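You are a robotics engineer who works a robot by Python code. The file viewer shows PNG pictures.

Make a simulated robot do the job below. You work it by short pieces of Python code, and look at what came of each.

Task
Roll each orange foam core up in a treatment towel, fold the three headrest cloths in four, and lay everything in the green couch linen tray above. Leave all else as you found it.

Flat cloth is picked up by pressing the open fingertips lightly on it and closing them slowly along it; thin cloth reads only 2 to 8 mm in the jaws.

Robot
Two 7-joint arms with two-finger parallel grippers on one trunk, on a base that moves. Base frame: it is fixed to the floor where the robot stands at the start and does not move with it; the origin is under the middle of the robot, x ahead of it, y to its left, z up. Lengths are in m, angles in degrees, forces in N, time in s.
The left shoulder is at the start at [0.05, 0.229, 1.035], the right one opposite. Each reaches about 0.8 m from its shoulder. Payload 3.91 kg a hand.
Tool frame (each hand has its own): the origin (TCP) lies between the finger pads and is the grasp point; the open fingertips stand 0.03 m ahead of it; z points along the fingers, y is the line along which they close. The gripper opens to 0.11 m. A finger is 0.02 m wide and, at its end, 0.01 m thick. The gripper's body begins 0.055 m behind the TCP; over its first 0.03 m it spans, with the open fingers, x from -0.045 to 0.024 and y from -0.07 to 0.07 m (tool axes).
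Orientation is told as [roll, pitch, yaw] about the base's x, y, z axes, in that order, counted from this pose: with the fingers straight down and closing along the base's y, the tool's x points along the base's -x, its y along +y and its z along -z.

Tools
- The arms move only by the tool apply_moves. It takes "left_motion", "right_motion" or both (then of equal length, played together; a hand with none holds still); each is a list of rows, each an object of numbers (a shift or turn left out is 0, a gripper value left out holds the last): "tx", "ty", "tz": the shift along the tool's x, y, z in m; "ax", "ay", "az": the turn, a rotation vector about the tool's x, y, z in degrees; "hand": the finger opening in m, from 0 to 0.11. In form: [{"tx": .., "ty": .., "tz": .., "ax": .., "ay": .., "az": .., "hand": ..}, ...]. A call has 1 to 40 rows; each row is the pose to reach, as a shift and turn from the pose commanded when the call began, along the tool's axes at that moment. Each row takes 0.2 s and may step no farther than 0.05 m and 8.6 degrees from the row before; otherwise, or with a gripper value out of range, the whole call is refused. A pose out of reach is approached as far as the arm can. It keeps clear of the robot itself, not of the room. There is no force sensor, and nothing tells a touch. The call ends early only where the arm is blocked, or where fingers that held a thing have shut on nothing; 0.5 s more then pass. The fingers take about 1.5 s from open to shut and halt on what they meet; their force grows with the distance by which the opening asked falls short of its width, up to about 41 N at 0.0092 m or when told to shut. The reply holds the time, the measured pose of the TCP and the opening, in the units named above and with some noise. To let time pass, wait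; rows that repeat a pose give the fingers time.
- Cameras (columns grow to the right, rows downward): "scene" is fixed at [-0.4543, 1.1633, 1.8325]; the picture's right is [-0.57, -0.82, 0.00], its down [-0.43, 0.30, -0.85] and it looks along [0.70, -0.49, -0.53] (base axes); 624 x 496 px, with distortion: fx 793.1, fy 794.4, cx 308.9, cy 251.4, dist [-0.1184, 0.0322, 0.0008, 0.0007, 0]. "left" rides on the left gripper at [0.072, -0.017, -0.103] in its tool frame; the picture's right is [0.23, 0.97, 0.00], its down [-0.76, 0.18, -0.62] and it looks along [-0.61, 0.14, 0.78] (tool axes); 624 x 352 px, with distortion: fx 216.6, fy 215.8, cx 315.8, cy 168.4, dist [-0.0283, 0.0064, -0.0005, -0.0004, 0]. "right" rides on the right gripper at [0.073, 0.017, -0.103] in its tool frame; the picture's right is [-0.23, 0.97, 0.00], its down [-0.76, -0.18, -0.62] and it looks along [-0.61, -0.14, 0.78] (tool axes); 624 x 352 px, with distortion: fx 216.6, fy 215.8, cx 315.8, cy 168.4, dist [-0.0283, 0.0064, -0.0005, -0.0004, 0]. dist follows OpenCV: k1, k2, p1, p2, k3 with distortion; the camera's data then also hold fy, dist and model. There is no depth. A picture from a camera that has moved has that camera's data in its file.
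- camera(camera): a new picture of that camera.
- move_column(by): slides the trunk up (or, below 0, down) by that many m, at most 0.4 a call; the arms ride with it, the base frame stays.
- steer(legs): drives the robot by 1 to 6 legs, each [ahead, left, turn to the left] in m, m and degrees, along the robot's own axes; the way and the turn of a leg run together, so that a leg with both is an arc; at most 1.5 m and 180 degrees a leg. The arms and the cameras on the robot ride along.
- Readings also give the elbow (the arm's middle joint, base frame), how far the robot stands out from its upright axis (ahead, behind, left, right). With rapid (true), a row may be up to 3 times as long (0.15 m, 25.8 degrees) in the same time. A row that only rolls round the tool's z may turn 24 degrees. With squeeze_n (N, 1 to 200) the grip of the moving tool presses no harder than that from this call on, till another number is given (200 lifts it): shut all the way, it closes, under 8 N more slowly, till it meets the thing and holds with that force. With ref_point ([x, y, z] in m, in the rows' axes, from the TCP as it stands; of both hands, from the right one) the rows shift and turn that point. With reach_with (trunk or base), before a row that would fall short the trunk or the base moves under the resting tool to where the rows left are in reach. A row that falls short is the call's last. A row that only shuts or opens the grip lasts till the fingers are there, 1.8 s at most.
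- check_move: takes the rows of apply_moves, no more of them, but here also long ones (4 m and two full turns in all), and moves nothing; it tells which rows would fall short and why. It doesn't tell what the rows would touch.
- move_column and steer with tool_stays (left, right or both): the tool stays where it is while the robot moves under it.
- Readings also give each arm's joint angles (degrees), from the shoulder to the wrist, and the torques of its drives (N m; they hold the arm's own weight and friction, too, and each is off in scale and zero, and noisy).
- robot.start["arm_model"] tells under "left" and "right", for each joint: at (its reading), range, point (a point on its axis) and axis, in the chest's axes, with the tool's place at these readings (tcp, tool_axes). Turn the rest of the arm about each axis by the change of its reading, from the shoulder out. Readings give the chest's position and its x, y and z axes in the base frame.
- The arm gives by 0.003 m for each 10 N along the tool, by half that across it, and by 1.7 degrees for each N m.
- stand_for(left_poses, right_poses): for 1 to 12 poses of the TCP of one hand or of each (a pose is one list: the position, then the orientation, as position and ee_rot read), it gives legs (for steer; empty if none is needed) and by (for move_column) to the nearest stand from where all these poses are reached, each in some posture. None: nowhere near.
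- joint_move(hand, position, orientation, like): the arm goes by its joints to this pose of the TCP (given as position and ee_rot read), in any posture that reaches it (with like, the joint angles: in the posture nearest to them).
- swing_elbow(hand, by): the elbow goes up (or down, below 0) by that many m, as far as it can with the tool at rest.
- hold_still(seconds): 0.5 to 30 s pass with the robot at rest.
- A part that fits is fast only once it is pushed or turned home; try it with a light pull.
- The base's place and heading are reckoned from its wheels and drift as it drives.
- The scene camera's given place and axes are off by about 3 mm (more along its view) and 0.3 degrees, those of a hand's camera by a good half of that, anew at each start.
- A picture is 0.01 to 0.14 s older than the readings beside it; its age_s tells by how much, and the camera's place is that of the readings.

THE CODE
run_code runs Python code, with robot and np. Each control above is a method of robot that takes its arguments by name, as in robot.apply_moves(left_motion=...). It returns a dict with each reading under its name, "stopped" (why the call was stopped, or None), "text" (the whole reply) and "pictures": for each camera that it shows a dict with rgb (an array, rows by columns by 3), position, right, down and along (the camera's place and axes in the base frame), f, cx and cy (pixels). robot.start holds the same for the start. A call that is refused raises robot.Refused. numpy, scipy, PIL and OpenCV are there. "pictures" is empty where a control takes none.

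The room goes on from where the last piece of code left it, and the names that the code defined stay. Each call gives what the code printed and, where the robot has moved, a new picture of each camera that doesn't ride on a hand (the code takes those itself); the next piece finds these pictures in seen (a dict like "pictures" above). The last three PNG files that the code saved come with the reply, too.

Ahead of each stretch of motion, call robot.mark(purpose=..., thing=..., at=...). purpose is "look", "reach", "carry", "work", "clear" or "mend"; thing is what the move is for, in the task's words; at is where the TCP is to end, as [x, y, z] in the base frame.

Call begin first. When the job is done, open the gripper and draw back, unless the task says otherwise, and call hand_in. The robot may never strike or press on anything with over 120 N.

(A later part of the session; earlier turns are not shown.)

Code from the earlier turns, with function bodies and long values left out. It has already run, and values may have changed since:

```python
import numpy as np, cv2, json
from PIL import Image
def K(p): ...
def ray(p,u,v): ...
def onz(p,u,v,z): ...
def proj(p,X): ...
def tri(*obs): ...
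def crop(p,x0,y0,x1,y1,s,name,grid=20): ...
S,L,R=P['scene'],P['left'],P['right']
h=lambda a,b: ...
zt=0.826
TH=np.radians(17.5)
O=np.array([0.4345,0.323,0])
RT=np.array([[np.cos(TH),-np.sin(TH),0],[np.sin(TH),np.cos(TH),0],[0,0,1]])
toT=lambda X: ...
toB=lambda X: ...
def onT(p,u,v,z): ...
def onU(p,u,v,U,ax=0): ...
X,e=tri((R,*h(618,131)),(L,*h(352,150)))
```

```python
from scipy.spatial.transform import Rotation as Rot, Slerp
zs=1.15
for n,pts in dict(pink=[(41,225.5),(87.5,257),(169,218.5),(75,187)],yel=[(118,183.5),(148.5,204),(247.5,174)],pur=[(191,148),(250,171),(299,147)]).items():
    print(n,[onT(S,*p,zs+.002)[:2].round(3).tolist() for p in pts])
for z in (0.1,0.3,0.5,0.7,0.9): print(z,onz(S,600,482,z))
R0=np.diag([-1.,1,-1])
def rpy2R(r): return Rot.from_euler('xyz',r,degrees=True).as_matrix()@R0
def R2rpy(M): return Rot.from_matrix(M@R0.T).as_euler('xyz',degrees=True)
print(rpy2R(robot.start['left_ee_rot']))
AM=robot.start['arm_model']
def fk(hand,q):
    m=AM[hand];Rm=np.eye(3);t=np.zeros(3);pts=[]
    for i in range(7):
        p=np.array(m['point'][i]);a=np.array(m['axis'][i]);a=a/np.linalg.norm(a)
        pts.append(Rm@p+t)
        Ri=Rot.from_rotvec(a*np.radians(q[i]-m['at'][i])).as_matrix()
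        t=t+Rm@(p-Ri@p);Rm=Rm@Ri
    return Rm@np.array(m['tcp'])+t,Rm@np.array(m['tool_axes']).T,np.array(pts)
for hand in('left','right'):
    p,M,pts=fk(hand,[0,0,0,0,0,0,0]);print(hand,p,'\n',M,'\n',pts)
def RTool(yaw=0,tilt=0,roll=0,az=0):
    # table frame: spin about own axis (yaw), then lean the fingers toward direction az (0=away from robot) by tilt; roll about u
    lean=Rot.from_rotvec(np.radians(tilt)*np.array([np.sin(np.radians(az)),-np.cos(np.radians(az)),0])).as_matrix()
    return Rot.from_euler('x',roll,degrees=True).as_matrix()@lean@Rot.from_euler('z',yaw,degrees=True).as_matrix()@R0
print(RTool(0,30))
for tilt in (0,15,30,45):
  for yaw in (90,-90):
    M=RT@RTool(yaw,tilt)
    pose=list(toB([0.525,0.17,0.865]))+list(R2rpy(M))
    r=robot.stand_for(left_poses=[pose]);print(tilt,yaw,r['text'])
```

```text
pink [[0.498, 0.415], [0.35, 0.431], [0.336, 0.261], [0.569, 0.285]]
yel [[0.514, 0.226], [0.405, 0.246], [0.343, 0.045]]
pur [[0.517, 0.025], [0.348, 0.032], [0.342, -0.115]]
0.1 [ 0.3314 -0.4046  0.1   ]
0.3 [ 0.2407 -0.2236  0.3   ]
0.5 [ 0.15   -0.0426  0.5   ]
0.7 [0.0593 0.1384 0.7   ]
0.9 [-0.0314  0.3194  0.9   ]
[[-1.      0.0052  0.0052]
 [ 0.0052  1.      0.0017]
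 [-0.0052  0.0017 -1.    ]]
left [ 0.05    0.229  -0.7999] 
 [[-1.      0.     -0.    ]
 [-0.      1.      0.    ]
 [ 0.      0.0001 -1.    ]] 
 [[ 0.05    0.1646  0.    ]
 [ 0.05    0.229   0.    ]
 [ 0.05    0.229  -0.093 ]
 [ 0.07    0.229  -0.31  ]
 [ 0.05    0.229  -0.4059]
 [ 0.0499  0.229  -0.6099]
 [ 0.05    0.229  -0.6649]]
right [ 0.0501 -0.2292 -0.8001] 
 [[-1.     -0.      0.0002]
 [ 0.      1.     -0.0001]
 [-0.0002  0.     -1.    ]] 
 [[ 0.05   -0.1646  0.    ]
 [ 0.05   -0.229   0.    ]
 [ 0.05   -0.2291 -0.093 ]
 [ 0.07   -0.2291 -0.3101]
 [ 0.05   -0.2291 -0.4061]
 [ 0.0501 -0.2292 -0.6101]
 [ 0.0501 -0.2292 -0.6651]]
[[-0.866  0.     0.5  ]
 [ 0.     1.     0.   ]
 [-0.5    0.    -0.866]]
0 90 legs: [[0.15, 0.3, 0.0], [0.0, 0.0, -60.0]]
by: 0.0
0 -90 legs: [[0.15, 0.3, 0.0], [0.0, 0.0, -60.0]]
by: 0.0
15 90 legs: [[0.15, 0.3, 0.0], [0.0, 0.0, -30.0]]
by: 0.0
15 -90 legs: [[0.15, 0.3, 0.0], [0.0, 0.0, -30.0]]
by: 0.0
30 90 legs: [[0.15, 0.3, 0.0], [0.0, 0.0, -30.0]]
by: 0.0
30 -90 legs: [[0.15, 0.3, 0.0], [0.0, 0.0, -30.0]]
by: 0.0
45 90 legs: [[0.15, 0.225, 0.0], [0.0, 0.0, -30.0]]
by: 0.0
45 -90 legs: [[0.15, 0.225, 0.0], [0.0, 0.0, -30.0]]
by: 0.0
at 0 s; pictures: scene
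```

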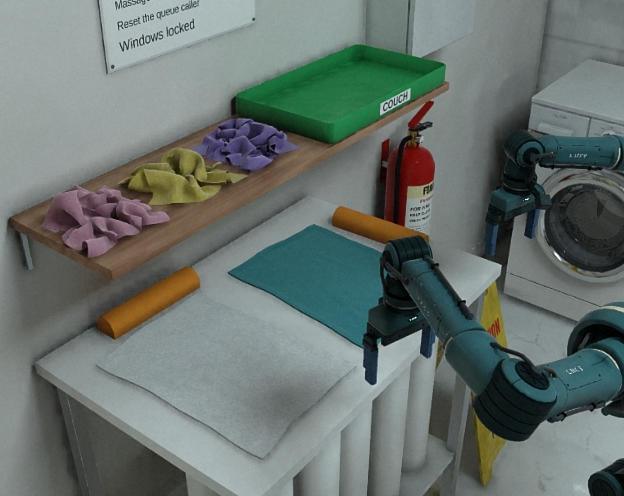

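```python
from scipy.interpolate import PchipInterpolator
HANDS=('left','right')
class St: pass
st=St(); st.r=robot.start
st.cmd={hd:[np.array(robot.start[hd+'_position'],float),R0.copy(),0.11] for hd in HANDS}   # odometry frame
st.Rc=RT.copy(); st.Oc=O.copy()      # table frame as seen in the odometry frame
st.off={hd:np.zeros(3) for hd in HANDS}  # true - told, table axes
def T2O(p,hd=None): return st.Rc@(np.array(p,float)-(st.off[hd] if hd else 0))+st.Oc
def O2T(p,hd=None): return st.Rc.T@(np.array(p,float)-st.Oc)+(st.off[hd] if hd else 0)
def cur(hd):
    p,M,g=st.cmd[hd]; return O2T(p,hd),st.Rc.T@M,g
def chest(r): return np.array(r['chest position'],float),np.array(r['chest axes'],float).T
def show(r=None):
    r=r or st.r
    c,A=chest(r); hdg=np.degrees(np.arctan2(*(st.Rc.T@A[:,0])[[1,0]]))
    print('t',r['time_s'],'stopped',r['stopped'],'| chest T',O2T(c).round(3),'hdg %.1f'%hdg,'out',r['stands out'])
    for hd in HANDS:
        p=np.array(r[hd+'_position']);M=rpy2R(r[hd+'_ee_rot'])
        e=st.Rc.T@(p-st.cmd[hd][0]); a=np.degrees(Rot.from_matrix(st.Rc.T@M@st.cmd[hd][1].T@st.Rc).as_rotvec())
        print(' ',hd,O2T(p,hd).round(4),'err mm',(e*1000).round(1),'deg',a.round(1),'w',r[hd+'_grip_width'],'q',np.round(r[hd+'_joint angles']).astype(int).tolist(),'elb',O2T(r[hd+'_elbow']).round(2))
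def sync(hands=HANDS):
    for hd in hands:
        st.cmd[hd][0]=np.array(st.r[hd+'_position'],float); st.cmd[hd][1]=rpy2R(st.r[hd+'_ee_rot'])
def W(p=None,R=None,g=None,v=None): return dict(p=p,R=R,g=g,v=v)
def plan(left=None,right=None,v=0.2,w=36.,ease=True,start=None):
    wp={k:x for k,x in(('left',left),('right',right)) if x}
    n=len(next(iter(wp.values()))); K_={}
    for hd,x in wp.items():
        assert len(x)==n
        p,M,g=(start or {}).get(hd) or cur(hd); Ps=[p];Ms=[M];Gs=[g]
        for a in x:
            Ps.append(Ps[-1] if a['p'] is None else np.array(a['p'],float));Ms.append(Ms[-1] if a['R'] is None else a['R']);Gs.append(Gs[-1] if a['g'] is None else a['g'])
        K_[hd]=(np.array(Ps),Ms,np.array(Gs))
    dt=[]
    for i in range(n):
        d=0.02
        for hd,(Ps,Ms,Gs) in K_.items():
            vv=wp[hd][i]['v'] or v
            d=max(d,np.linalg.norm(Ps[i+1]-Ps[i])/vv,np.degrees(Rot.from_matrix(Ms[i].T@Ms[i+1]).magnitude())/w,abs(Gs[i+1]-Gs[i])/0.075)
        dt.append(d)
    ts=np.r_[0,np.cumsum(dt)]; N=max(1,int(np.ceil(ts[-1]/0.2)))
    while True:
        if ease and N>=3:
            wts=np.r_[0.5,np.ones(N-1),0.4]
        else: wts=np.ones(N)
        tt=np.clip(np.cumsum(wts)/wts.sum()*ts[-1],0,ts[-1]); out={}; ok=True
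        for hd,(Ps,Ms,Gs) in K_.items():
            pp=PchipInterpolator(ts,Ps)(tt); mm=Slerp(ts,Rot.from_matrix(Ms))(tt).as_matrix(); gg=np.interp(tt,ts,Gs)
            out[hd]=list(zip(pp,mm,gg))
            pa=np.vstack([Ps[0],pp]); ma=[Ms[0]]+list(mm)
            if np.linalg.norm(np.diff(pa,axis=0),axis=1).max()>0.049 or max(np.degrees(Rot.from_matrix(a.T@b).magnitude()) for a,b in zip(ma,ma[1:]))>8.3: ok=False
        if ok: return out
        N+=1
def rows(hd,tr):
    p0,M0,g0=st.cmd[hd]; o=[]; gl=g0
    for p,M,g in tr:
        t=M0.T@(T2O(p,hd)-p0); a=np.degrees(Rot.from_matrix(M0.T@st.Rc@M).as_rotvec())
        d=dict(tx=float(t[0]),ty=float(t[1]),tz=float(t[2]),ax=float(a[0]),ay=float(a[1]),az=float(a[2]))
        if abs(g-gl)>1e-6: d['hand']=float(np.clip(g,0,0.11)); gl=g
        o.append(d)
    return o
def handpts(hd,p,M,g):
    s=-1 if hd=='left' else 1; y=g/2
    L_={'tip':[(x,k*(y+t),0.03) for x in(-.01,.01) for k in(-1,1) for t in(0,.01)],
        'fing':[(x,k*(y+.016),z) for x in(-.012,.012) for k in(-1,1) for z in (0.0,-.03)],
        'body':[(x,k*.07,z) for x in(-.045,.024) for k in(-1,0,1) for z in(-.055,-.085,-.12)],
        'cam':[(.072+a,s*.017+b,-.103+c) for a in(-.02,.022) for b in(-.025,.025) for c in(-.025,.018)],
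        'wrist':[np.array([0,0,-.19])+.045*M.T@np.array(d)/np.linalg.norm(d) for d in((0,0,1),(0,0,-1),(1,0,0),(1,0,1),(1,0,-1))]}
    return {k:np.array(x)@M.T+p for k,x in L_.items()}
BOX={'table':([0,-.445,.80],[.575,.45,.826]),'shelf':([.29,-.665,1.126],[.58,.435,1.151]),'wall':([.576,-2,0],[1,2,3]),
     'trayF':([.298,-.66,1.15],[.305,-.17,1.197]),'trayL':([.298,-.177,1.15],[.572,-.17,1.197]),'trayR':([.298,-.665,1.15],[.572,-.655,1.197])}
def clear(tr,lim=0.03):
    res={}
    for hd,x in tr.items():
        for i,(p,M,g) in enumerate(x):
            for k,X in handpts(hd,p,M,g).items():
                for b,(lo,hi) in BOX.items():
                    q=np.maximum(np.array(lo)-X,X-np.array(hi)); d=(np.linalg.norm(np.maximum(q,0),axis=1)+np.minimum(q.max(1),0)).min()
                    if d<res.get((hd,k,b),(lim,))[0]: res[(hd,k,b)]=(round(float(d),4),i)
    if len(tr)==2:
        for i,(a,b) in enumerate(zip(tr['left'],tr['right'])):
            A=np.vstack(list(handpts('left',*a).values()));B=np.vstack(list(handpts('right',*b).values()))
            d=np.linalg.norm(A[:,None]-B[None],axis=2).min()
            if d<res.get('hands',(0.05,))[0]: res['hands']=(round(float(d),4),i)
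    return res
def check(tr):
    print('rows',len(next(iter(tr.values()))),'clear',clear(tr))
    N=len(next(iter(tr.values()))); idx=list(range(N)) if N<=40 else np.linspace(0,N-1,40).round().astype(int)
    r=robot.check_move(**{hd+'_motion':rows(hd,[x[i] for i in idx]) for hd,x in tr.items()}); print(r['text'])
def run(tr,quiet=False,**kw):
    N=len(next(iter(tr.values()))); k=int(np.ceil(N/40)); cuts=np.linspace(0,N,k+1).round().astype(int)
    for a,b in zip(cuts,cuts[1:]):
        r=robot.apply_moves(**{hd+'_motion':rows(hd,x[a:b]) for hd,x in tr.items()},**kw); st.r=r
        for hd,x in tr.items():
            p,M,g=x[b-1]; st.cmd[hd]=[T2O(p,hd),st.Rc@M,g]
        big=any(np.linalg.norm(np.array(r[hd+'_position'])-st.cmd[hd][0])>0.012 for hd in tr)
        if r['stopped'] or big:
            print('!!',r['text']); show(); sync(tuple(tr)); raise RuntimeError('stopped')
    if not quiet: show()
    return r
def go(left=None,right=None,v=0.2,w=36.,ease=True,quiet=False,**kw): return run(plan(left,right,v,w,ease),quiet,**kw)
def mark(purpose,thing,p): robot.mark(purpose=purpose,thing=thing,at=[round(float(x),3) for x in T2O(p)])
def cam(c):
    p=dict(robot.camera(camera=c)['pictures'][c])
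    if c=='scene': Rr,Oo,off=RT,O,0
    else: Rr,Oo,off=st.Rc,st.Oc,st.off[c]
    p['position']=Rr.T@(np.array(p['position'])-Oo)+off
    for k in('right','down','along'): p[k]=Rr.T@np.array(p[k])
    return p      # in the table frame
def save(p,name,s=2): crop(p,0,0,p['rgb'].shape[1],p['rgb'].shape[0],s,name,50)
S0=cam('scene')
p,M,g=cur('left')
tr=plan(left=[W(p+[0,-0.02,0],RTool(-17.5-62),0.08)])
check(tr)
mark('reach','orange foam core',p+[0,-0.02,0])
run(tr)
L=cam('left'); save(L,'a.png')
```

```text
rows 10 clear {}
every row is in reach
t 2.5 stopped None | chest T [-0.511 -0.177  1.034] hdg -17.5 out [0.51, 0.3, 0.59, 0.31]
  left [-0.0839  0.1423  0.9959] err mm [-0.2 -0.2 -0.2] deg [-0.  -0.3 -0.6] w 0.0814 q [24, 109, -6, 114, 113, -99, -41] elb [-0.33  0.31  1.13]
  right [-0.0597 -0.3019  1.0033] err mm [-0.1 -0.1  0.2] deg [-0.2 -0.3 -0.1] w 0.1102 q [112, 8, -91, 74, -70, 97, -112] elb [-0.26 -0.52  1.15]
at 2 s; pictures: scene, a.png
```

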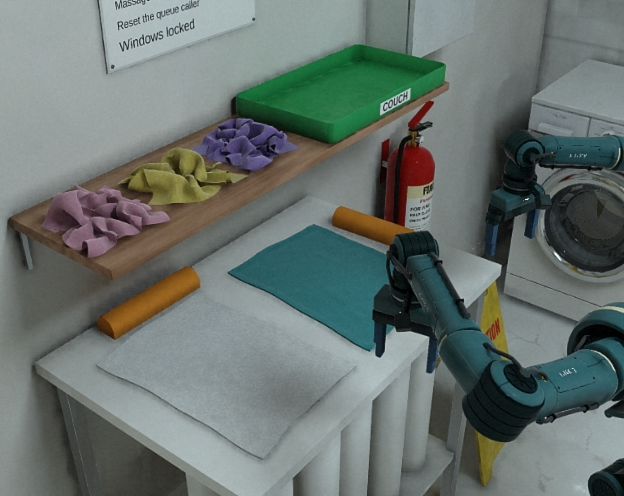

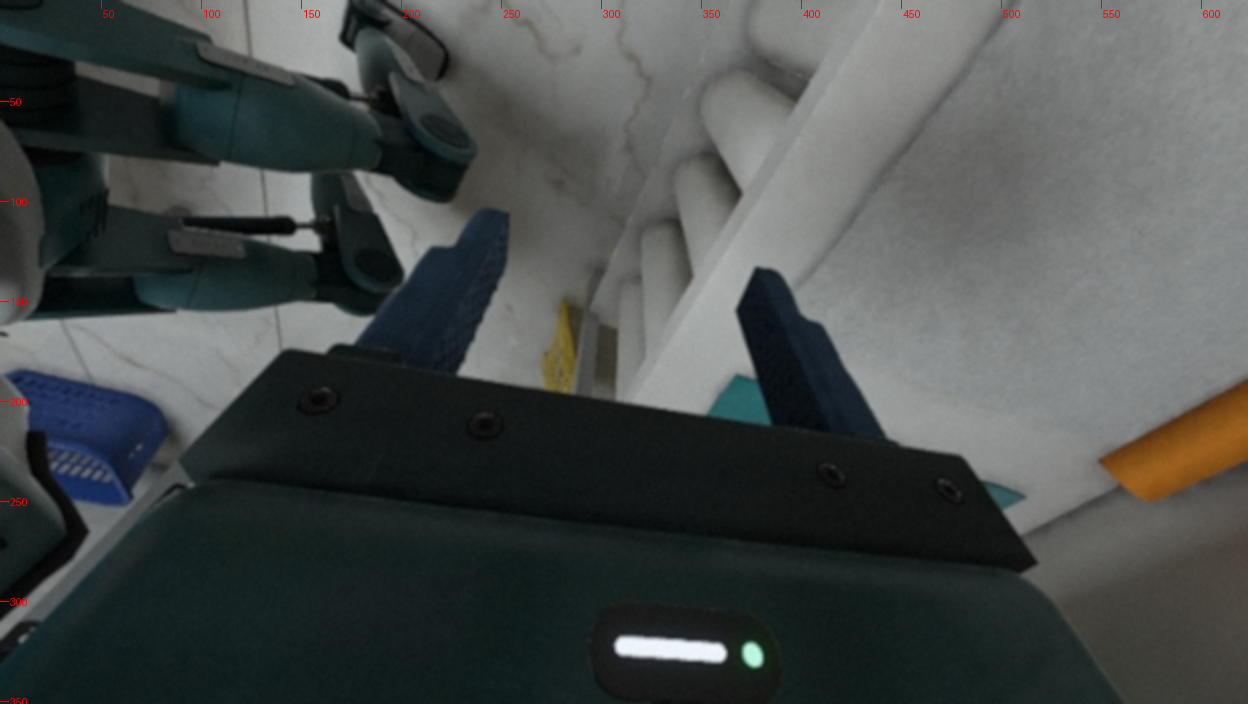

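```python
S=cam('scene')
for nm,q in (('left knee',h(441,131)),('right knee',h(378,264))):
    X,e=tri((S,602,485),(L,*q)); print(nm,toB(X),e)
for z in(0.3,0.35,0.4,0.45,0.5): print(z,'Lknee disc',toB(onz(L,*h(441,131),z)),'front',toB(onz(L,*h(476,155),z)),'Rknee',toB(onz(L,*h(378,264),z)))
for q in ((450,65),(440,40),(432,82),(340,38),(365,0)): print('foot',q,toB(onz(L,*h(*q),0.02)))
print('core end',tri((S,199.5,286.5),(L,*h(1099,461))),onz(L,*h(1099,461),zt))
print('teal fr',tri((S,314,223.5),(L,*h(1026,496))),'teal nl',tri((S,369,348),(L,*h(738,374))))
print('wall line',onz(L,*h(1030,535),zt),onz(L,*h(1115,491),zt),'front edge',onz(L,*h(882,0),zt),onz(L,*h(640,385),zt))
crop(L,140,0,260,170,7,'a.png',10)
```

```text
left knee [0.1239 0.1897 0.6277] [0.1043, 0.1043]
right knee [ 0.1685 -0.0849  0.4353] [0.0095, 0.0095]
0.3 Lknee disc [0.1372 0.1404 0.3   ] front [0.2026 0.1432 0.3   ] Rknee [ 0.1512 -0.1871  0.3   ]
0.35 Lknee disc [0.1451 0.1623 0.35  ] front [0.2064 0.1649 0.35  ] Rknee [ 0.1582 -0.1448  0.35  ]
0.4 Lknee disc [0.1529 0.1841 0.4   ] front [0.2101 0.1866 0.4   ] Rknee [ 0.1652 -0.1024  0.4   ]
0.45 Lknee disc [0.1608 0.206  0.45  ] front [0.2139 0.2083 0.45  ] Rknee [ 0.1721 -0.06    0.45  ]
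0.5 Lknee disc [0.1686 0.2279 0.5   ] front [0.2176 0.23   0.5   ] Rknee [ 0.1791 -0.0176  0.5   ]
foot (450, 65) [0.0488 0.1535 0.02  ]
foot (440, 40) [0.0124 0.1815 0.02  ]
foot (432, 82) [0.0334 0.0986 0.02  ]
foot (340, 38) [-0.1484  0.0513  0.02  ]
foot (365, 0) [-0.1315  0.1478  0.02  ]
core end (array([0.4939, 0.0552, 0.834 ]), [0.0024, 0.0024]) [0.5172 0.048  0.826 ]
teal fr (array([0.1709, 0.0726, 1.0371]), [0.0673, 0.0673]) teal nl (array([0.0577, 0.0268, 0.8512]), [0.0001, 0.0001])
wall line [ 0.6029 -0.0976  0.826 ] [0.5995 0.0161 0.826 ] front edge [0.0042 0.2603 0.826 ] [ 0.0016 -0.0371  0.826 ]
at 2 s; pictures: a.png
```

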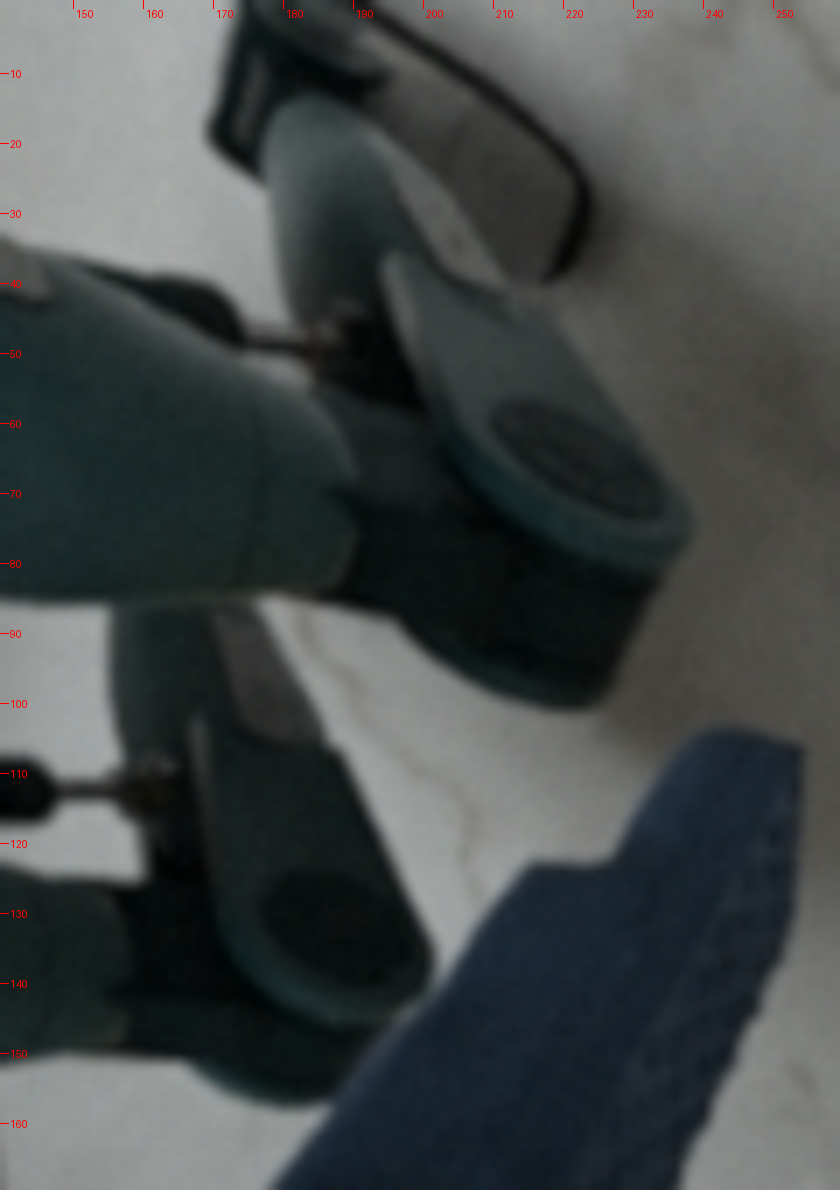

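```python
print('paper roll fronts',[onz(L,*h(*q),0.225).round(3) for q in ((703,105),(748,25),(676,180))])
def rebase(r_old,r_new):
    c0,A0=chest(r_old);c1,A1=chest(r_new)
    a=np.arctan2(A1[1,0],A1[0,0])-np.arctan2(A0[1,0],A0[0,0]); D=Rot.from_euler('z',a).as_matrix()
    for hd in HANDS:
        # keep the small standing error between command and reading
        e=st.cmd[hd][0]-np.array(r_old[hd+'_position'])
        st.cmd[hd][0]=np.array(r_new[hd+'_position'])+D@e; st.cmd[hd][1]=D@st.cmd[hd][1]
def base_now():
    c,A=chest(st.r); return O2T(c),np.degrees(np.arctan2(*(st.Rc.T@A[:,0])[[1,0]]))
def drive(*targets):
    c,hd0=base_now(); c=c[:2]; legs=[]
    for u,v,hd in targets:
        d=np.array([u,v])-c; a=np.radians(hd0); t=np.radians(hd-hd0)
        d=np.array([[np.cos(a),np.sin(a)],[-np.sin(a),np.cos(a)]])@d
        if abs(t)>1e-3:
            V=np.array([[np.sin(t),-(1-np.cos(t))],[1-np.cos(t),np.sin(t)]])/t; d=np.linalg.solve(V,d)
        legs.append([float(d[0]),float(d[1]),float(np.degrees(t)) if abs(t)>1e-3 else 0.0]); c=np.array([u,v]);hd0=hd
    old=st.r; r=robot.steer(legs=legs); st.r=r; rebase(old,r); print('legs',np.round(legs,3).tolist(),r['text'].splitlines()[0]); show()
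def column(by):
    old=st.r; r=robot.move_column(by=float(by)); st.r=r; rebase(old,r); show()
mark('reach','orange foam core',[0.157,0.35,0.996])
drive((-0.27,0.03,base_now()[1]))
L=cam('left');R=cam('right');S=cam('scene'); save(L,'a.png');save(R,'b.png');save(S,'c.png')
```

```text
paper roll fronts [array([0.072, 0.118, 0.225]), array([0.083, 0.254, 0.225]), array([ 0.089, -0.024,  0.225])]
legs [[0.168, 0.27, 0.0]] time_s: 5.6
t 5.6 stopped None | chest T [-0.273  0.024  1.035] hdg -17.5 out [0.51, 0.3, 0.59, 0.31]
  left [0.1547 0.3434 0.9957] err mm [-0.2 -0.2 -0.2] deg [-0.  -0.3 -0.4] w 0.0814 q [24, 109, -6, 114, 113, -99, -41] elb [-0.09  0.51  1.13]
  right [ 0.1794 -0.1006  1.0033] err mm [-0.1 -0.1  0.2] deg [-0.2 -0.3 -0.1] w 0.1102 q [112, 8, -91, 74, -70, 97, -112] elb [-0.02 -0.32  1.15]
at 6 s; pictures: scene, a.png, b.png, c.png
```

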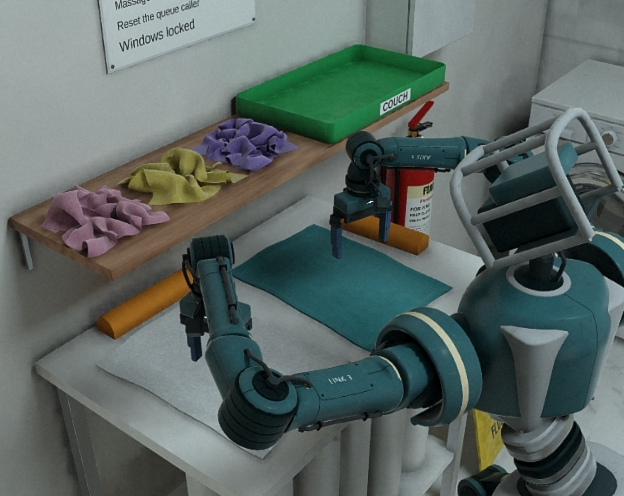

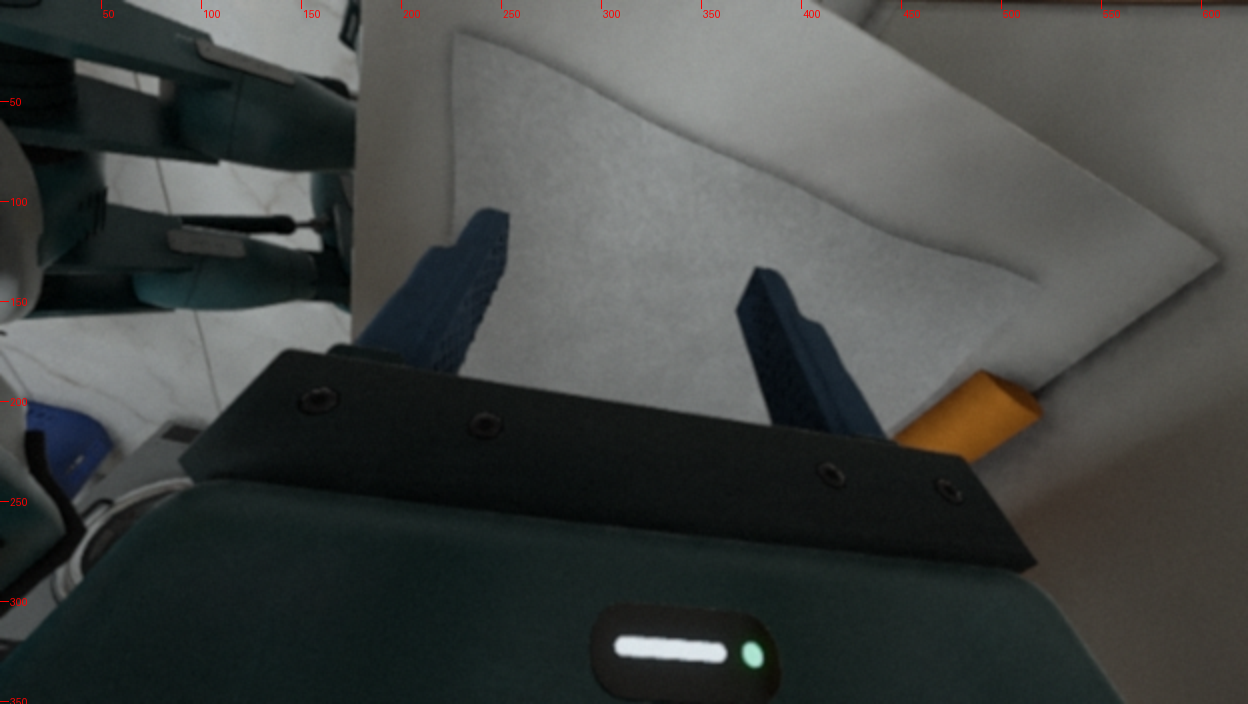

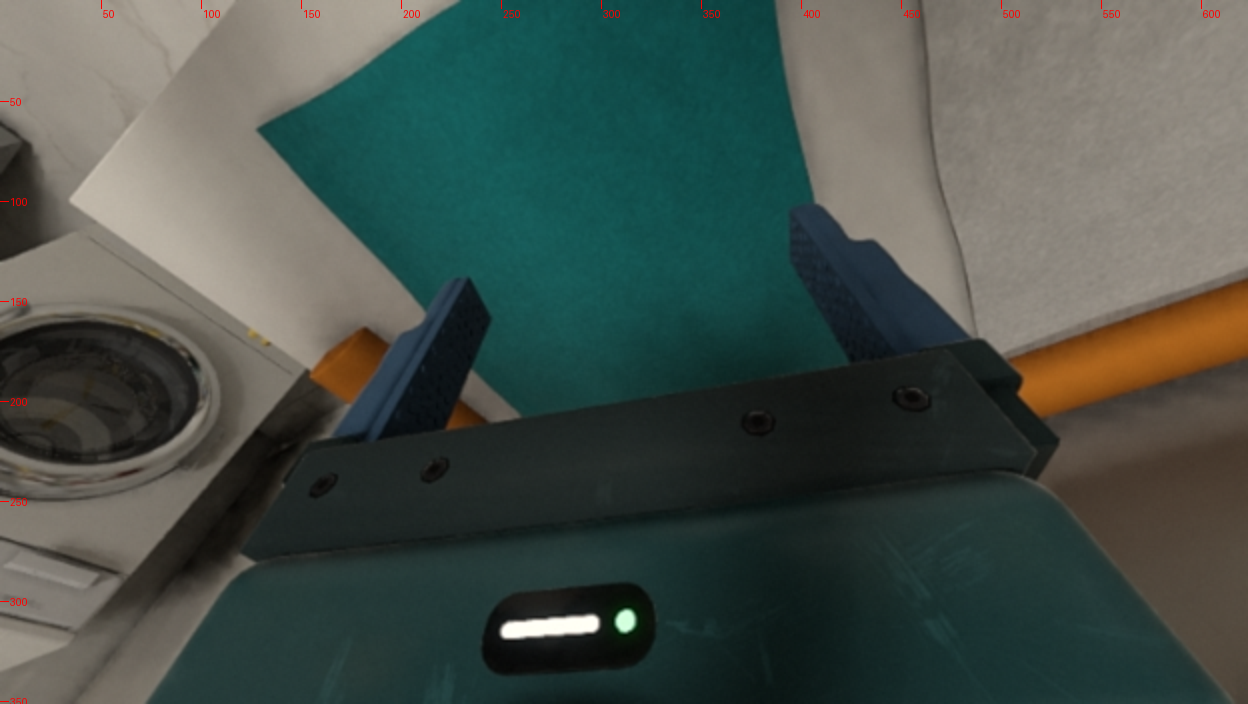

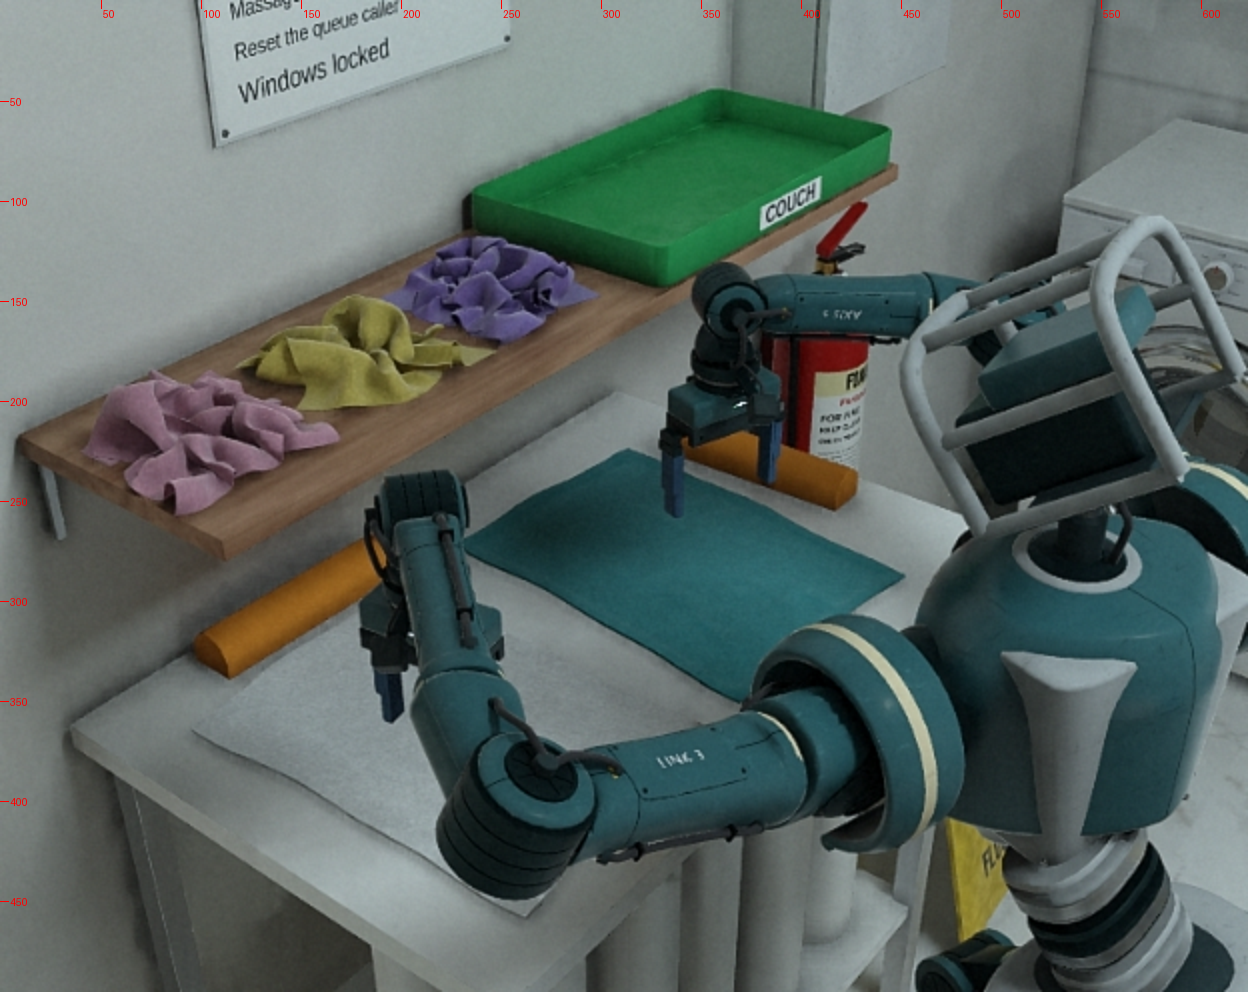

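```python
from PIL import ImageDraw
def ov(p,box,s,name,pts=(),lines=(),grid=10):
    x0,y0,x1,y1=[int(x) for x in box]; x0=max(x0,0);y0=max(y0,0);x1=min(x1,p['rgb'].shape[1]);y1=min(y1,p['rgb'].shape[0])
    crop(p,x0,y0,x1,y1,s,name,grid); im=Image.open(name); d=ImageDraw.Draw(im)
    f=lambda X:[((u-x0+.5)*s,(v-y0+.5)*s) for u,v in proj(p,X)]
    for X in pts:
        (u,v),=f(X); d.ellipse([u-3,v-3,u+3,v+3],outline=(255,255,0))
    for Ln in lines:
        Ln=np.array(Ln,float); D=np.vstack([np.linspace(a,b,12) for a,b in zip(Ln,Ln[1:])]); D=D[(D-p['position'])@p['along']>0.03]
        if len(D)>1: d.line(f(D),fill=(255,0,255))
    im.save(name); return im
def meas(hd,r=None):
    r=r or st.r; return O2T(r[hd+'_position'],hd),st.Rc.T@rpy2R(r[hd+'_ee_rot']),r[hd+'_grip_width']
def tiplines(hd):
    p,M,g=meas(hd); o=[]
    for k in(-1,1):
        o.append(np.array([(-.01,k*g/2,.03),(.01,k*g/2,.03),(.01,k*(g/2+.01),.03),(-.01,k*(g/2+.01),.03),(-.01,k*g/2,.03)])@M.T+p)
    return o
def side(ims,name):
    Wd=sum(i.width for i in ims);H=max(i.height for i in ims);o=Image.new('RGB',(Wd,H));x=0
    for i in ims:o.paste(i,(x,0));x+=i.width
    o.save(name)
for z in (0.826,0.830):
  print('z',z)
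  for n,a,c,b in (('tab fl',(34.5,363),L,(1221,262)),('w fl',(95.5,364.5),L,(1043,286)),('w nl',(262,458),L,(455,30)),('c1',(114,338.5),L,(984,370)),('tab nr',(501,265),R,(69,200)),('t nr',h(905,575),R,(257,129)),('c2',h(837,509),R,(364,326))):
    print('  ',n,onz(S,*a,z)[:2],onz(c,*h(*b),z)[:2])
i1=ov(S,(170,310,230,375),9,'t.png',lines=tiplines('left')); i2=ov(S,(320,205,400,270),9,'t.png',lines=tiplines('right')); side([i1,i2],'a.png')
i1=ov(L,(200,90,420,170),3,'t.png',lines=tiplines('left'),grid=20); i2=ov(R,(200,90,420,170),3,'t.png',lines=tiplines('right'),grid=20); side([i1,i2],'b.png')
import os; os.remove('t.png')
```

```text
z 0.826
   tab fl [0.5724 0.4482] [0.5837 0.4459]
   w fl [0.4721 0.3743] [0.4794 0.3787]
   w nl [0.0518 0.3597] [0.0475 0.3636]
   c1 [0.5071 0.2961] [0.5129 0.2984]
   tab nr [-0.0002 -0.4474] [ 0.0124 -0.4446]
   t nr [ 0.0466 -0.2947] [ 0.0534 -0.2905]
   c2 [ 0.1802 -0.3689] [ 0.1871 -0.3613]
z 0.83
   tab fl [0.5678 0.4506] [0.5769 0.4454]
   w fl [0.4678 0.3771] [0.4742 0.3792]
   w nl [0.0492 0.3625] [0.0486 0.3643]
   c1 [0.5027 0.2992] [0.5072 0.3001]
   tab nr [-0.0026 -0.4414] [ 0.0139 -0.4392]
   t nr [ 0.0441 -0.2893] [ 0.0543 -0.2872]
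   c2 [ 0.1771 -0.3632] [ 0.186 -0.357]
at 6 s; pictures: a.png, b.png
```

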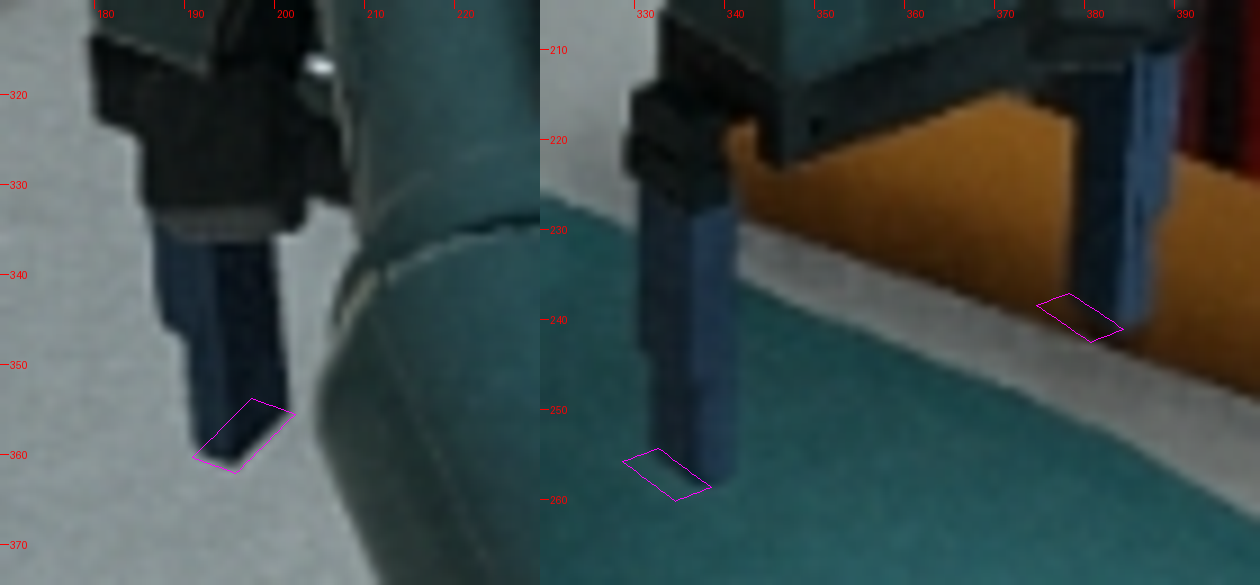

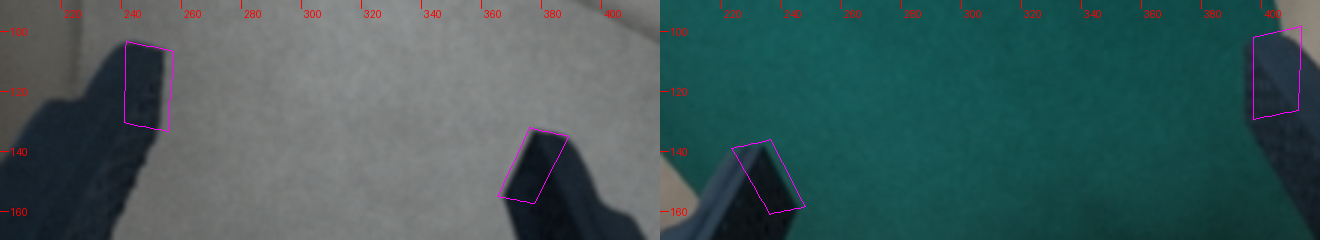

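```python
zt=0.829; BOX['table']=([0,-.445,.80],[.575,.45,zt])
st.off['right']=np.array([-0.006,-0.002,0])
Rz=lambda a:Rot.from_euler('z',a,degrees=True).as_matrix()
Rg=Rz(-1.6)@RTool(-90,32)
tr=plan(left=[W([0.30,0.245,0.915],Rz(-1.6)@RTool(-88,28)),W([0.45,0.18,0.897],Rg,0.077)])
check(tr)
```

```text
rows 10 clear {('left', 'tip', 'table'): (0.0169, 9), ('left', 'wrist', 'shelf'): (0.0178, 7)}
every row is in reach
at 6 s; pictures: scene
```

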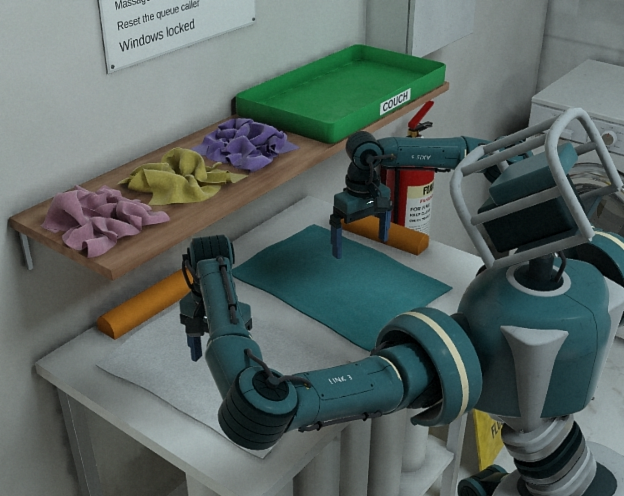

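```python
tr=plan(left=[W([0.27,0.27,0.925],Rz(-1.6)@RTool(-87,22)),W([0.40,0.19,0.897],Rg,0.077)])
print(clear(tr))
mark('reach','orange foam core',[0.40,0.19,0.897])
run(tr)
L=cam('left');S=cam('scene')
def corelines(c,yaw,z0=None,Lh=0.125):
    z0=zt if z0 is None else z0
    a=np.radians(np.linspace(-30,210,13)); prof=np.stack([0.03*np.cos(a),0*a,0.015+0.03*np.sin(a)],1); prof=np.vstack([prof,prof[0]])
    f=lambda X:np.array(X)@Rz(yaw).T+[c[0],c[1],z0]
    return [f(prof+[0,Lh,0]),f(prof-[0,Lh,0]),f([prof[0]+[0,Lh,0],prof[0]-[0,Lh,0]]),f([prof[-2]+[0,Lh,0],prof[-2]-[0,Lh,0]])]
ov(L,(0,0,624,352),2,'a.png',lines=corelines((0.527,0.175),-1.6),grid=50)
ov(S,(60,200,330,400),4,'b.png',lines=corelines((0.527,0.175),-1.6)+tiplines('left'),grid=20);
```

```text
{('left', 'wrist', 'shelf'): (0.0203, 7), ('left', 'tip', 'table'): (0.0169, 8)}
t 7.9 stopped None | chest T [-0.273  0.024  1.035] hdg -17.5 out [0.65, 0.3, 0.5, 0.31]
  left [0.3995 0.1878 0.8985] err mm [-0.5 -2.2  1.5] deg [-0.1 -0.1 -0.3] w 0.0785 q [-48, 137, 30, 91, 92, -43, -31] elb [0.08 0.37 1.18]
  right [ 0.1734 -0.1026  1.0034] err mm [-0.1 -0.1  0.3] deg [-0.2 -0.4 -0.1] w 0.1102 q [112, 8, -91, 74, -70, 97, -112] elb [-0.02 -0.32  1.15]
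at 8 s; pictures: scene, a.png, b.png
```

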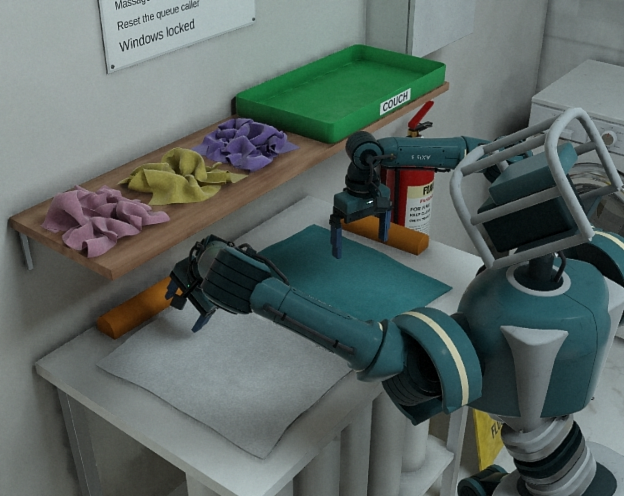

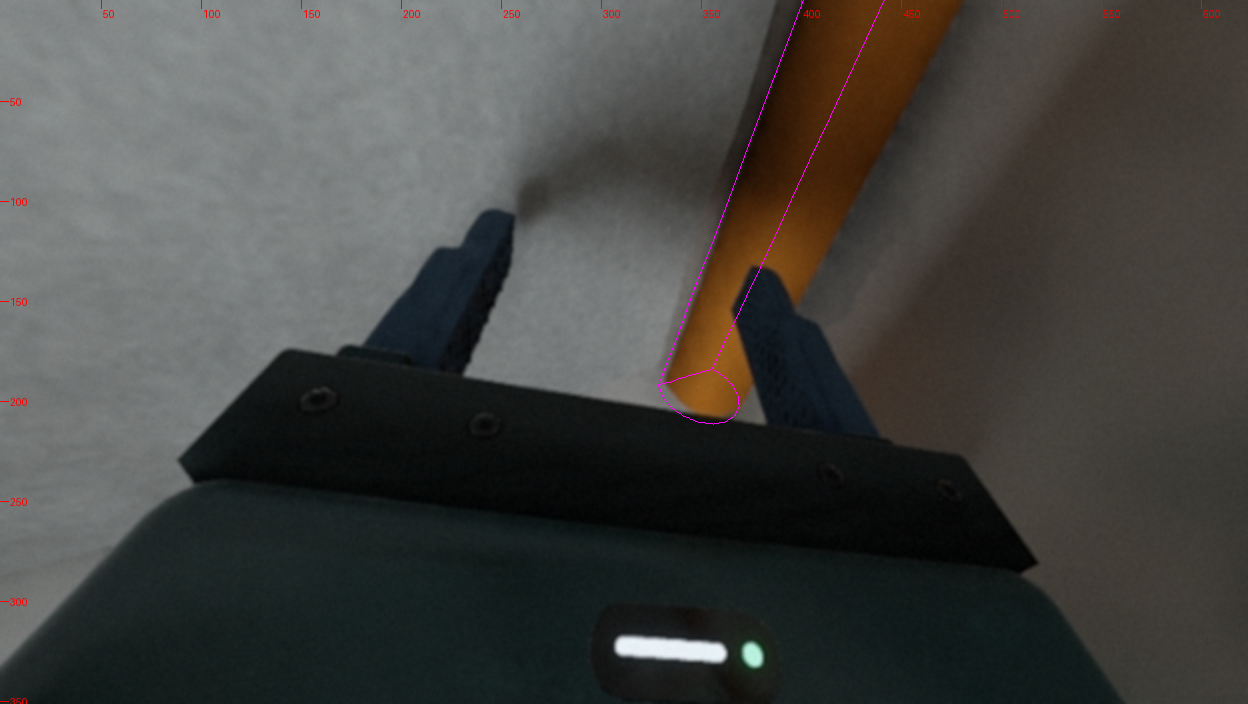

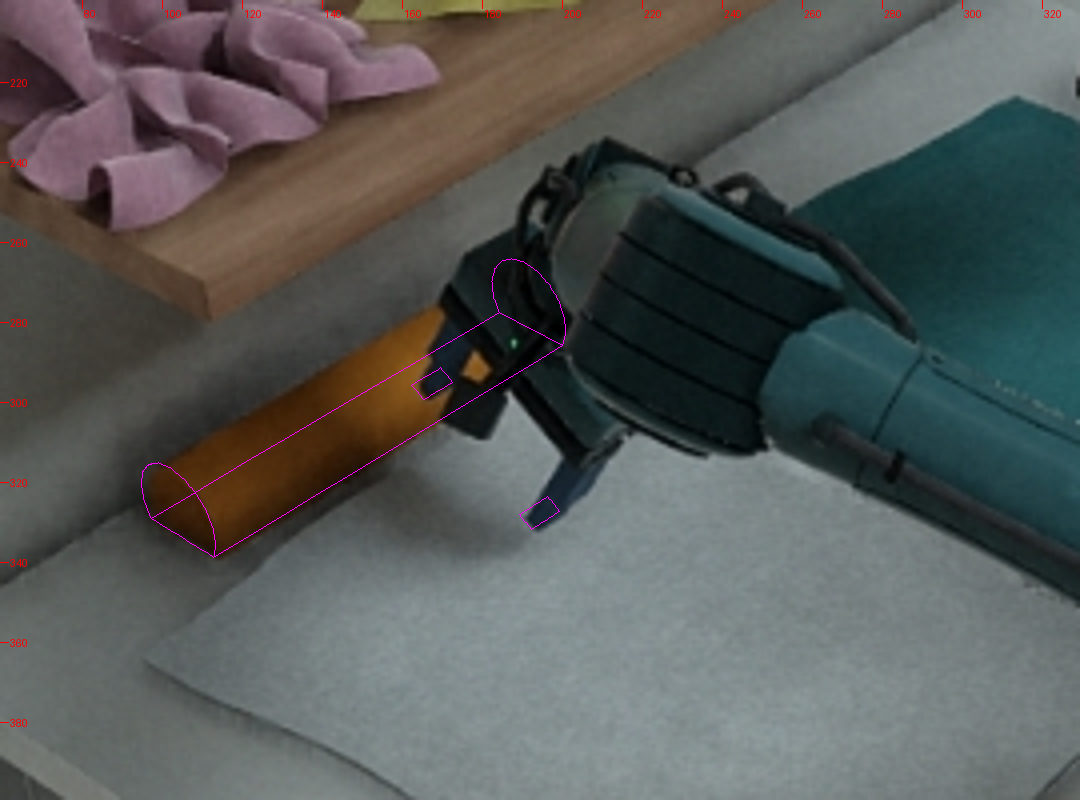

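```python
from scipy.optimize import least_squares
def chestT(r=None):
    c,A=chest(r or st.r); return O2T(c),st.Rc.T@A
def fkT(hd,q,ch=None):
    c,A=ch or chestT(); p,M,pts=fk(hd,q); return A@p+c+st.off[hd],A@M,pts@A.T+c
def ik(hd,p,M,q0,ch=None,elz=None,wq=1e-4):
    lo,hi=np.array(AM[hd]['range']).T; q0=np.clip(np.array(q0,float),lo+1.1,hi-1.1)
    def f(q):
        P_,M_,pts=fkT(hd,q,ch)
        r=[(P_-p)*10,Rot.from_matrix(M.T@M_).as_rotvec()*2,(q-q0)*wq]
        if elz is not None: r.append([(pts[3,2]-elz)*0.5])
        return np.concatenate(r)
    s=least_squares(f,q0,bounds=(lo+1,hi-1),x_scale=50); P_,M_,pts=fkT(hd,s.x,ch)
    return s.x,float(np.linalg.norm(P_-p)+0.1*Rot.from_matrix(M.T@M_).magnitude()),pts
Rg2=Rz(-1.6)@RTool(-90,25)
for nm,p,M in (('back',[0.20,0.30,0.98],Rz(-1.6)@RTool(-88,20)),('mid',[0.40,0.19,0.897],Rg),('grasp',[0.515,0.18,0.877],Rg2)):
    for elz in (1.05,1.0,0.95):
        for seed in ([60,50,-50,80,110,-70,-30],[60,50,-50,80,-70,70,150]):
            q,e,pts=ik('left',np.array(p),M,seed,elz=elz); print(nm,elz,q.round(0),round(e,4),pts[3].round(2))
```

```text
back 1.05 [ 77.  89. -51. 123.  89. -99. -39.] 0.0 [-0.04  0.52  1.04]
back 1.05 [ 77.  89. -51. 123. -91.  99. 141.] 0.0 [-0.04  0.52  1.04]
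back 1.0 [  33.   80.   -1.  123.   84. -109.  -40.] 0.0 [-0.02  0.5   1.  ]
back 1.0 [ 33.  80.  -1. 123. -96. 109. 140.] 0.0 [-0.02  0.5   1.  ]
back 0.95 [  33.   75.    2.  123.   81. -114.  -41.] 0.0001 [-0.01  0.49  0.98]
back 0.95 [ 33.  75.   2. 123. -99. 114. 139.] 0.0001 [-0.01  0.49  0.98]
mid 1.05 [ 95.  58. -92.  91.  68. -71. -37.] 0.0 [0.09 0.41 1.05]
mid 1.05 [  95.   58.  -92.   91. -112.   71.  143.] 0.0 [0.09 0.41 1.05]
mid 1.0 [ 77.  56. -67.  91.  59. -80. -42.] 0.0 [0.1  0.41 1.  ]
mid 1.0 [  77.   56.  -68.   91. -121.   80.  138.] 0.0 [0.1  0.41 1.  ]
mid 0.95 [ 63.  50. -45.  91.  49. -89. -48.] 0.0 [0.1  0.39 0.95]
mid 0.95 [  63.   50.  -45.   91. -131.   89.  132.] 0.0 [0.1  0.39 0.95]
grasp 1.05 [ 93.  31. -96.  36.  86. -66. -67.] 0.0 [0.15 0.28 1.05]
grasp 1.05 [ 93.  31. -96.  36. -94.  66. 113.] 0.0 [0.15 0.28 1.05]
grasp 1.0 [ 81.  28. -54.  36.  51. -77. -72.] 0.0 [0.15 0.27 1.  ]
grasp 1.0 [  81.   28.  -54.   36. -129.   77.  108.] 0.0 [0.15 0.27 1.  ]
grasp 0.95 [ 74.  17. -10.  36.  12. -84. -83.] 0.0002 [0.15 0.22 0.97]
grasp 0.95 [  74.   19.  -15.   36. -163.   84.   99.] 0.0002 [0.15 0.23 0.97]
at 8 s; pictures: none, as the robot has not moved
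```

```python
mark('mend','orange foam core',[0.21,0.305,0.945])
go(left=[W([0.30,0.245,0.905],Rz(-1.6)@RTool(-89,28)),W([0.21,0.305,0.945],Rz(-1.6)@RTool(-88,24))])
r=robot.swing_elbow(hand='left',by=-0.16); st.r=r; print(r['text'][:300]); show()
```

```text
t 9.7 stopped None | chest T [-0.273  0.024  1.035] hdg -17.5 out [0.51, 0.3, 0.59, 0.31]
  left [0.2089 0.3047 0.9454] err mm [-1.1 -0.3  0.4] deg [ 0.1 -0.5 -0.4] w 0.0785 q [23, 109, -16, 127, 91, -69, -39] elb [-0.09  0.51  1.13]
  right [ 0.1734 -0.1028  1.0034] err mm [-0.1 -0.3  0.3] deg [-0.2 -0.3 -0.1] w 0.1102 q [112, 8, -91, 74, -70, 97, -112] elb [-0.02 -0.32  1.15]
time_s: 13.0
left_position: [0.5431, 0.6765, 0.9455]
left_ee_rot: [24.5, -0.7, -72.5]
left_grip_width: 0.0785
left_joint angles: [127.2, 93.3, -107.6, 126.5, 81.5, -90.8, -40.2]
left_joint torques: [4.82, -6.3, 5.87, -0.98, -0.44, 0.24, -0.08]
left_elbow: [0.2219, 0.8031, 1.0283]
left hand out of re
t 13.0 stopped None | chest T [-0.273  0.024  1.032] hdg -17.5 out [0.51, 0.3, 0.6, 0.31]
  left [0.2099 0.3045 0.9455] err mm [-0.1 -0.5  0.5] deg [ 0.1 -0.5 -0.2] w 0.0785 q [127, 93, -108, 126, 82, -91, -40] elb [-0.06  0.52  1.03]
  right [ 0.1734 -0.1025  1.0034] err mm [-0.1  0.   0.3] deg [-0.2 -0.3 -0.1] w 0.1102 q [111, 8, -90, 74, -71, 98, -112] elb [-0.02 -0.32  1.14]
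at 13 s; pictures: scene
```

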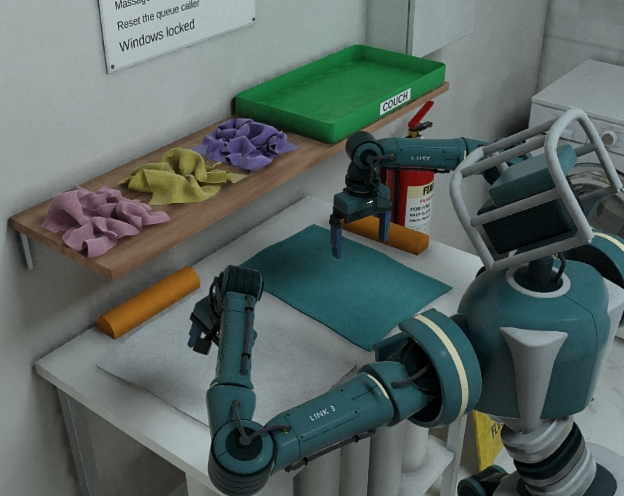

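```python
print(r['text'][200:420])
tr=plan(left=[W([0.30,0.245,0.905],Rz(-1.6)@RTool(-89,28)),W([0.40,0.185,0.897],Rg,0.077)])
mark('reach','orange foam core',[0.40,0.185,0.897])
run(tr)
L=cam('left')
ov(L,(0,0,624,352),2,'a.png',lines=corelines((0.529,0.175),-1.6),grid=50);
```

```text
.82, -6.3, 5.87, -0.98, -0.44, 0.24, -0.08]
left_elbow: [0.2219, 0.8031, 1.0283]
left hand out of reach, approached as far as the arm can: row 1
right_position: [0.6358, 0.2811, 1.0034]
right_ee_rot: [-0.1, -0.3, -0.1]
r
t 14.9 stopped None | chest T [-0.273  0.024  1.031] hdg -17.5 out [0.65, 0.3, 0.54, 0.31]
  left [0.3989 0.1831 0.8977] err mm [-1.1 -1.9  0.7] deg [-0.  -0.4 -0.5] w 0.0785 q [110, 55, -113, 91, 75, -63, -34] elb [0.09 0.4  1.09]
  right [ 0.1734 -0.1026  1.0034] err mm [-0.  -0.1  0.3] deg [-0.2 -0.3 -0.1] w 0.1102 q [111, 8, -90, 74, -71, 98, -112] elb [-0.02 -0.32  1.14]
at 15 s; pictures: scene, a.png
```

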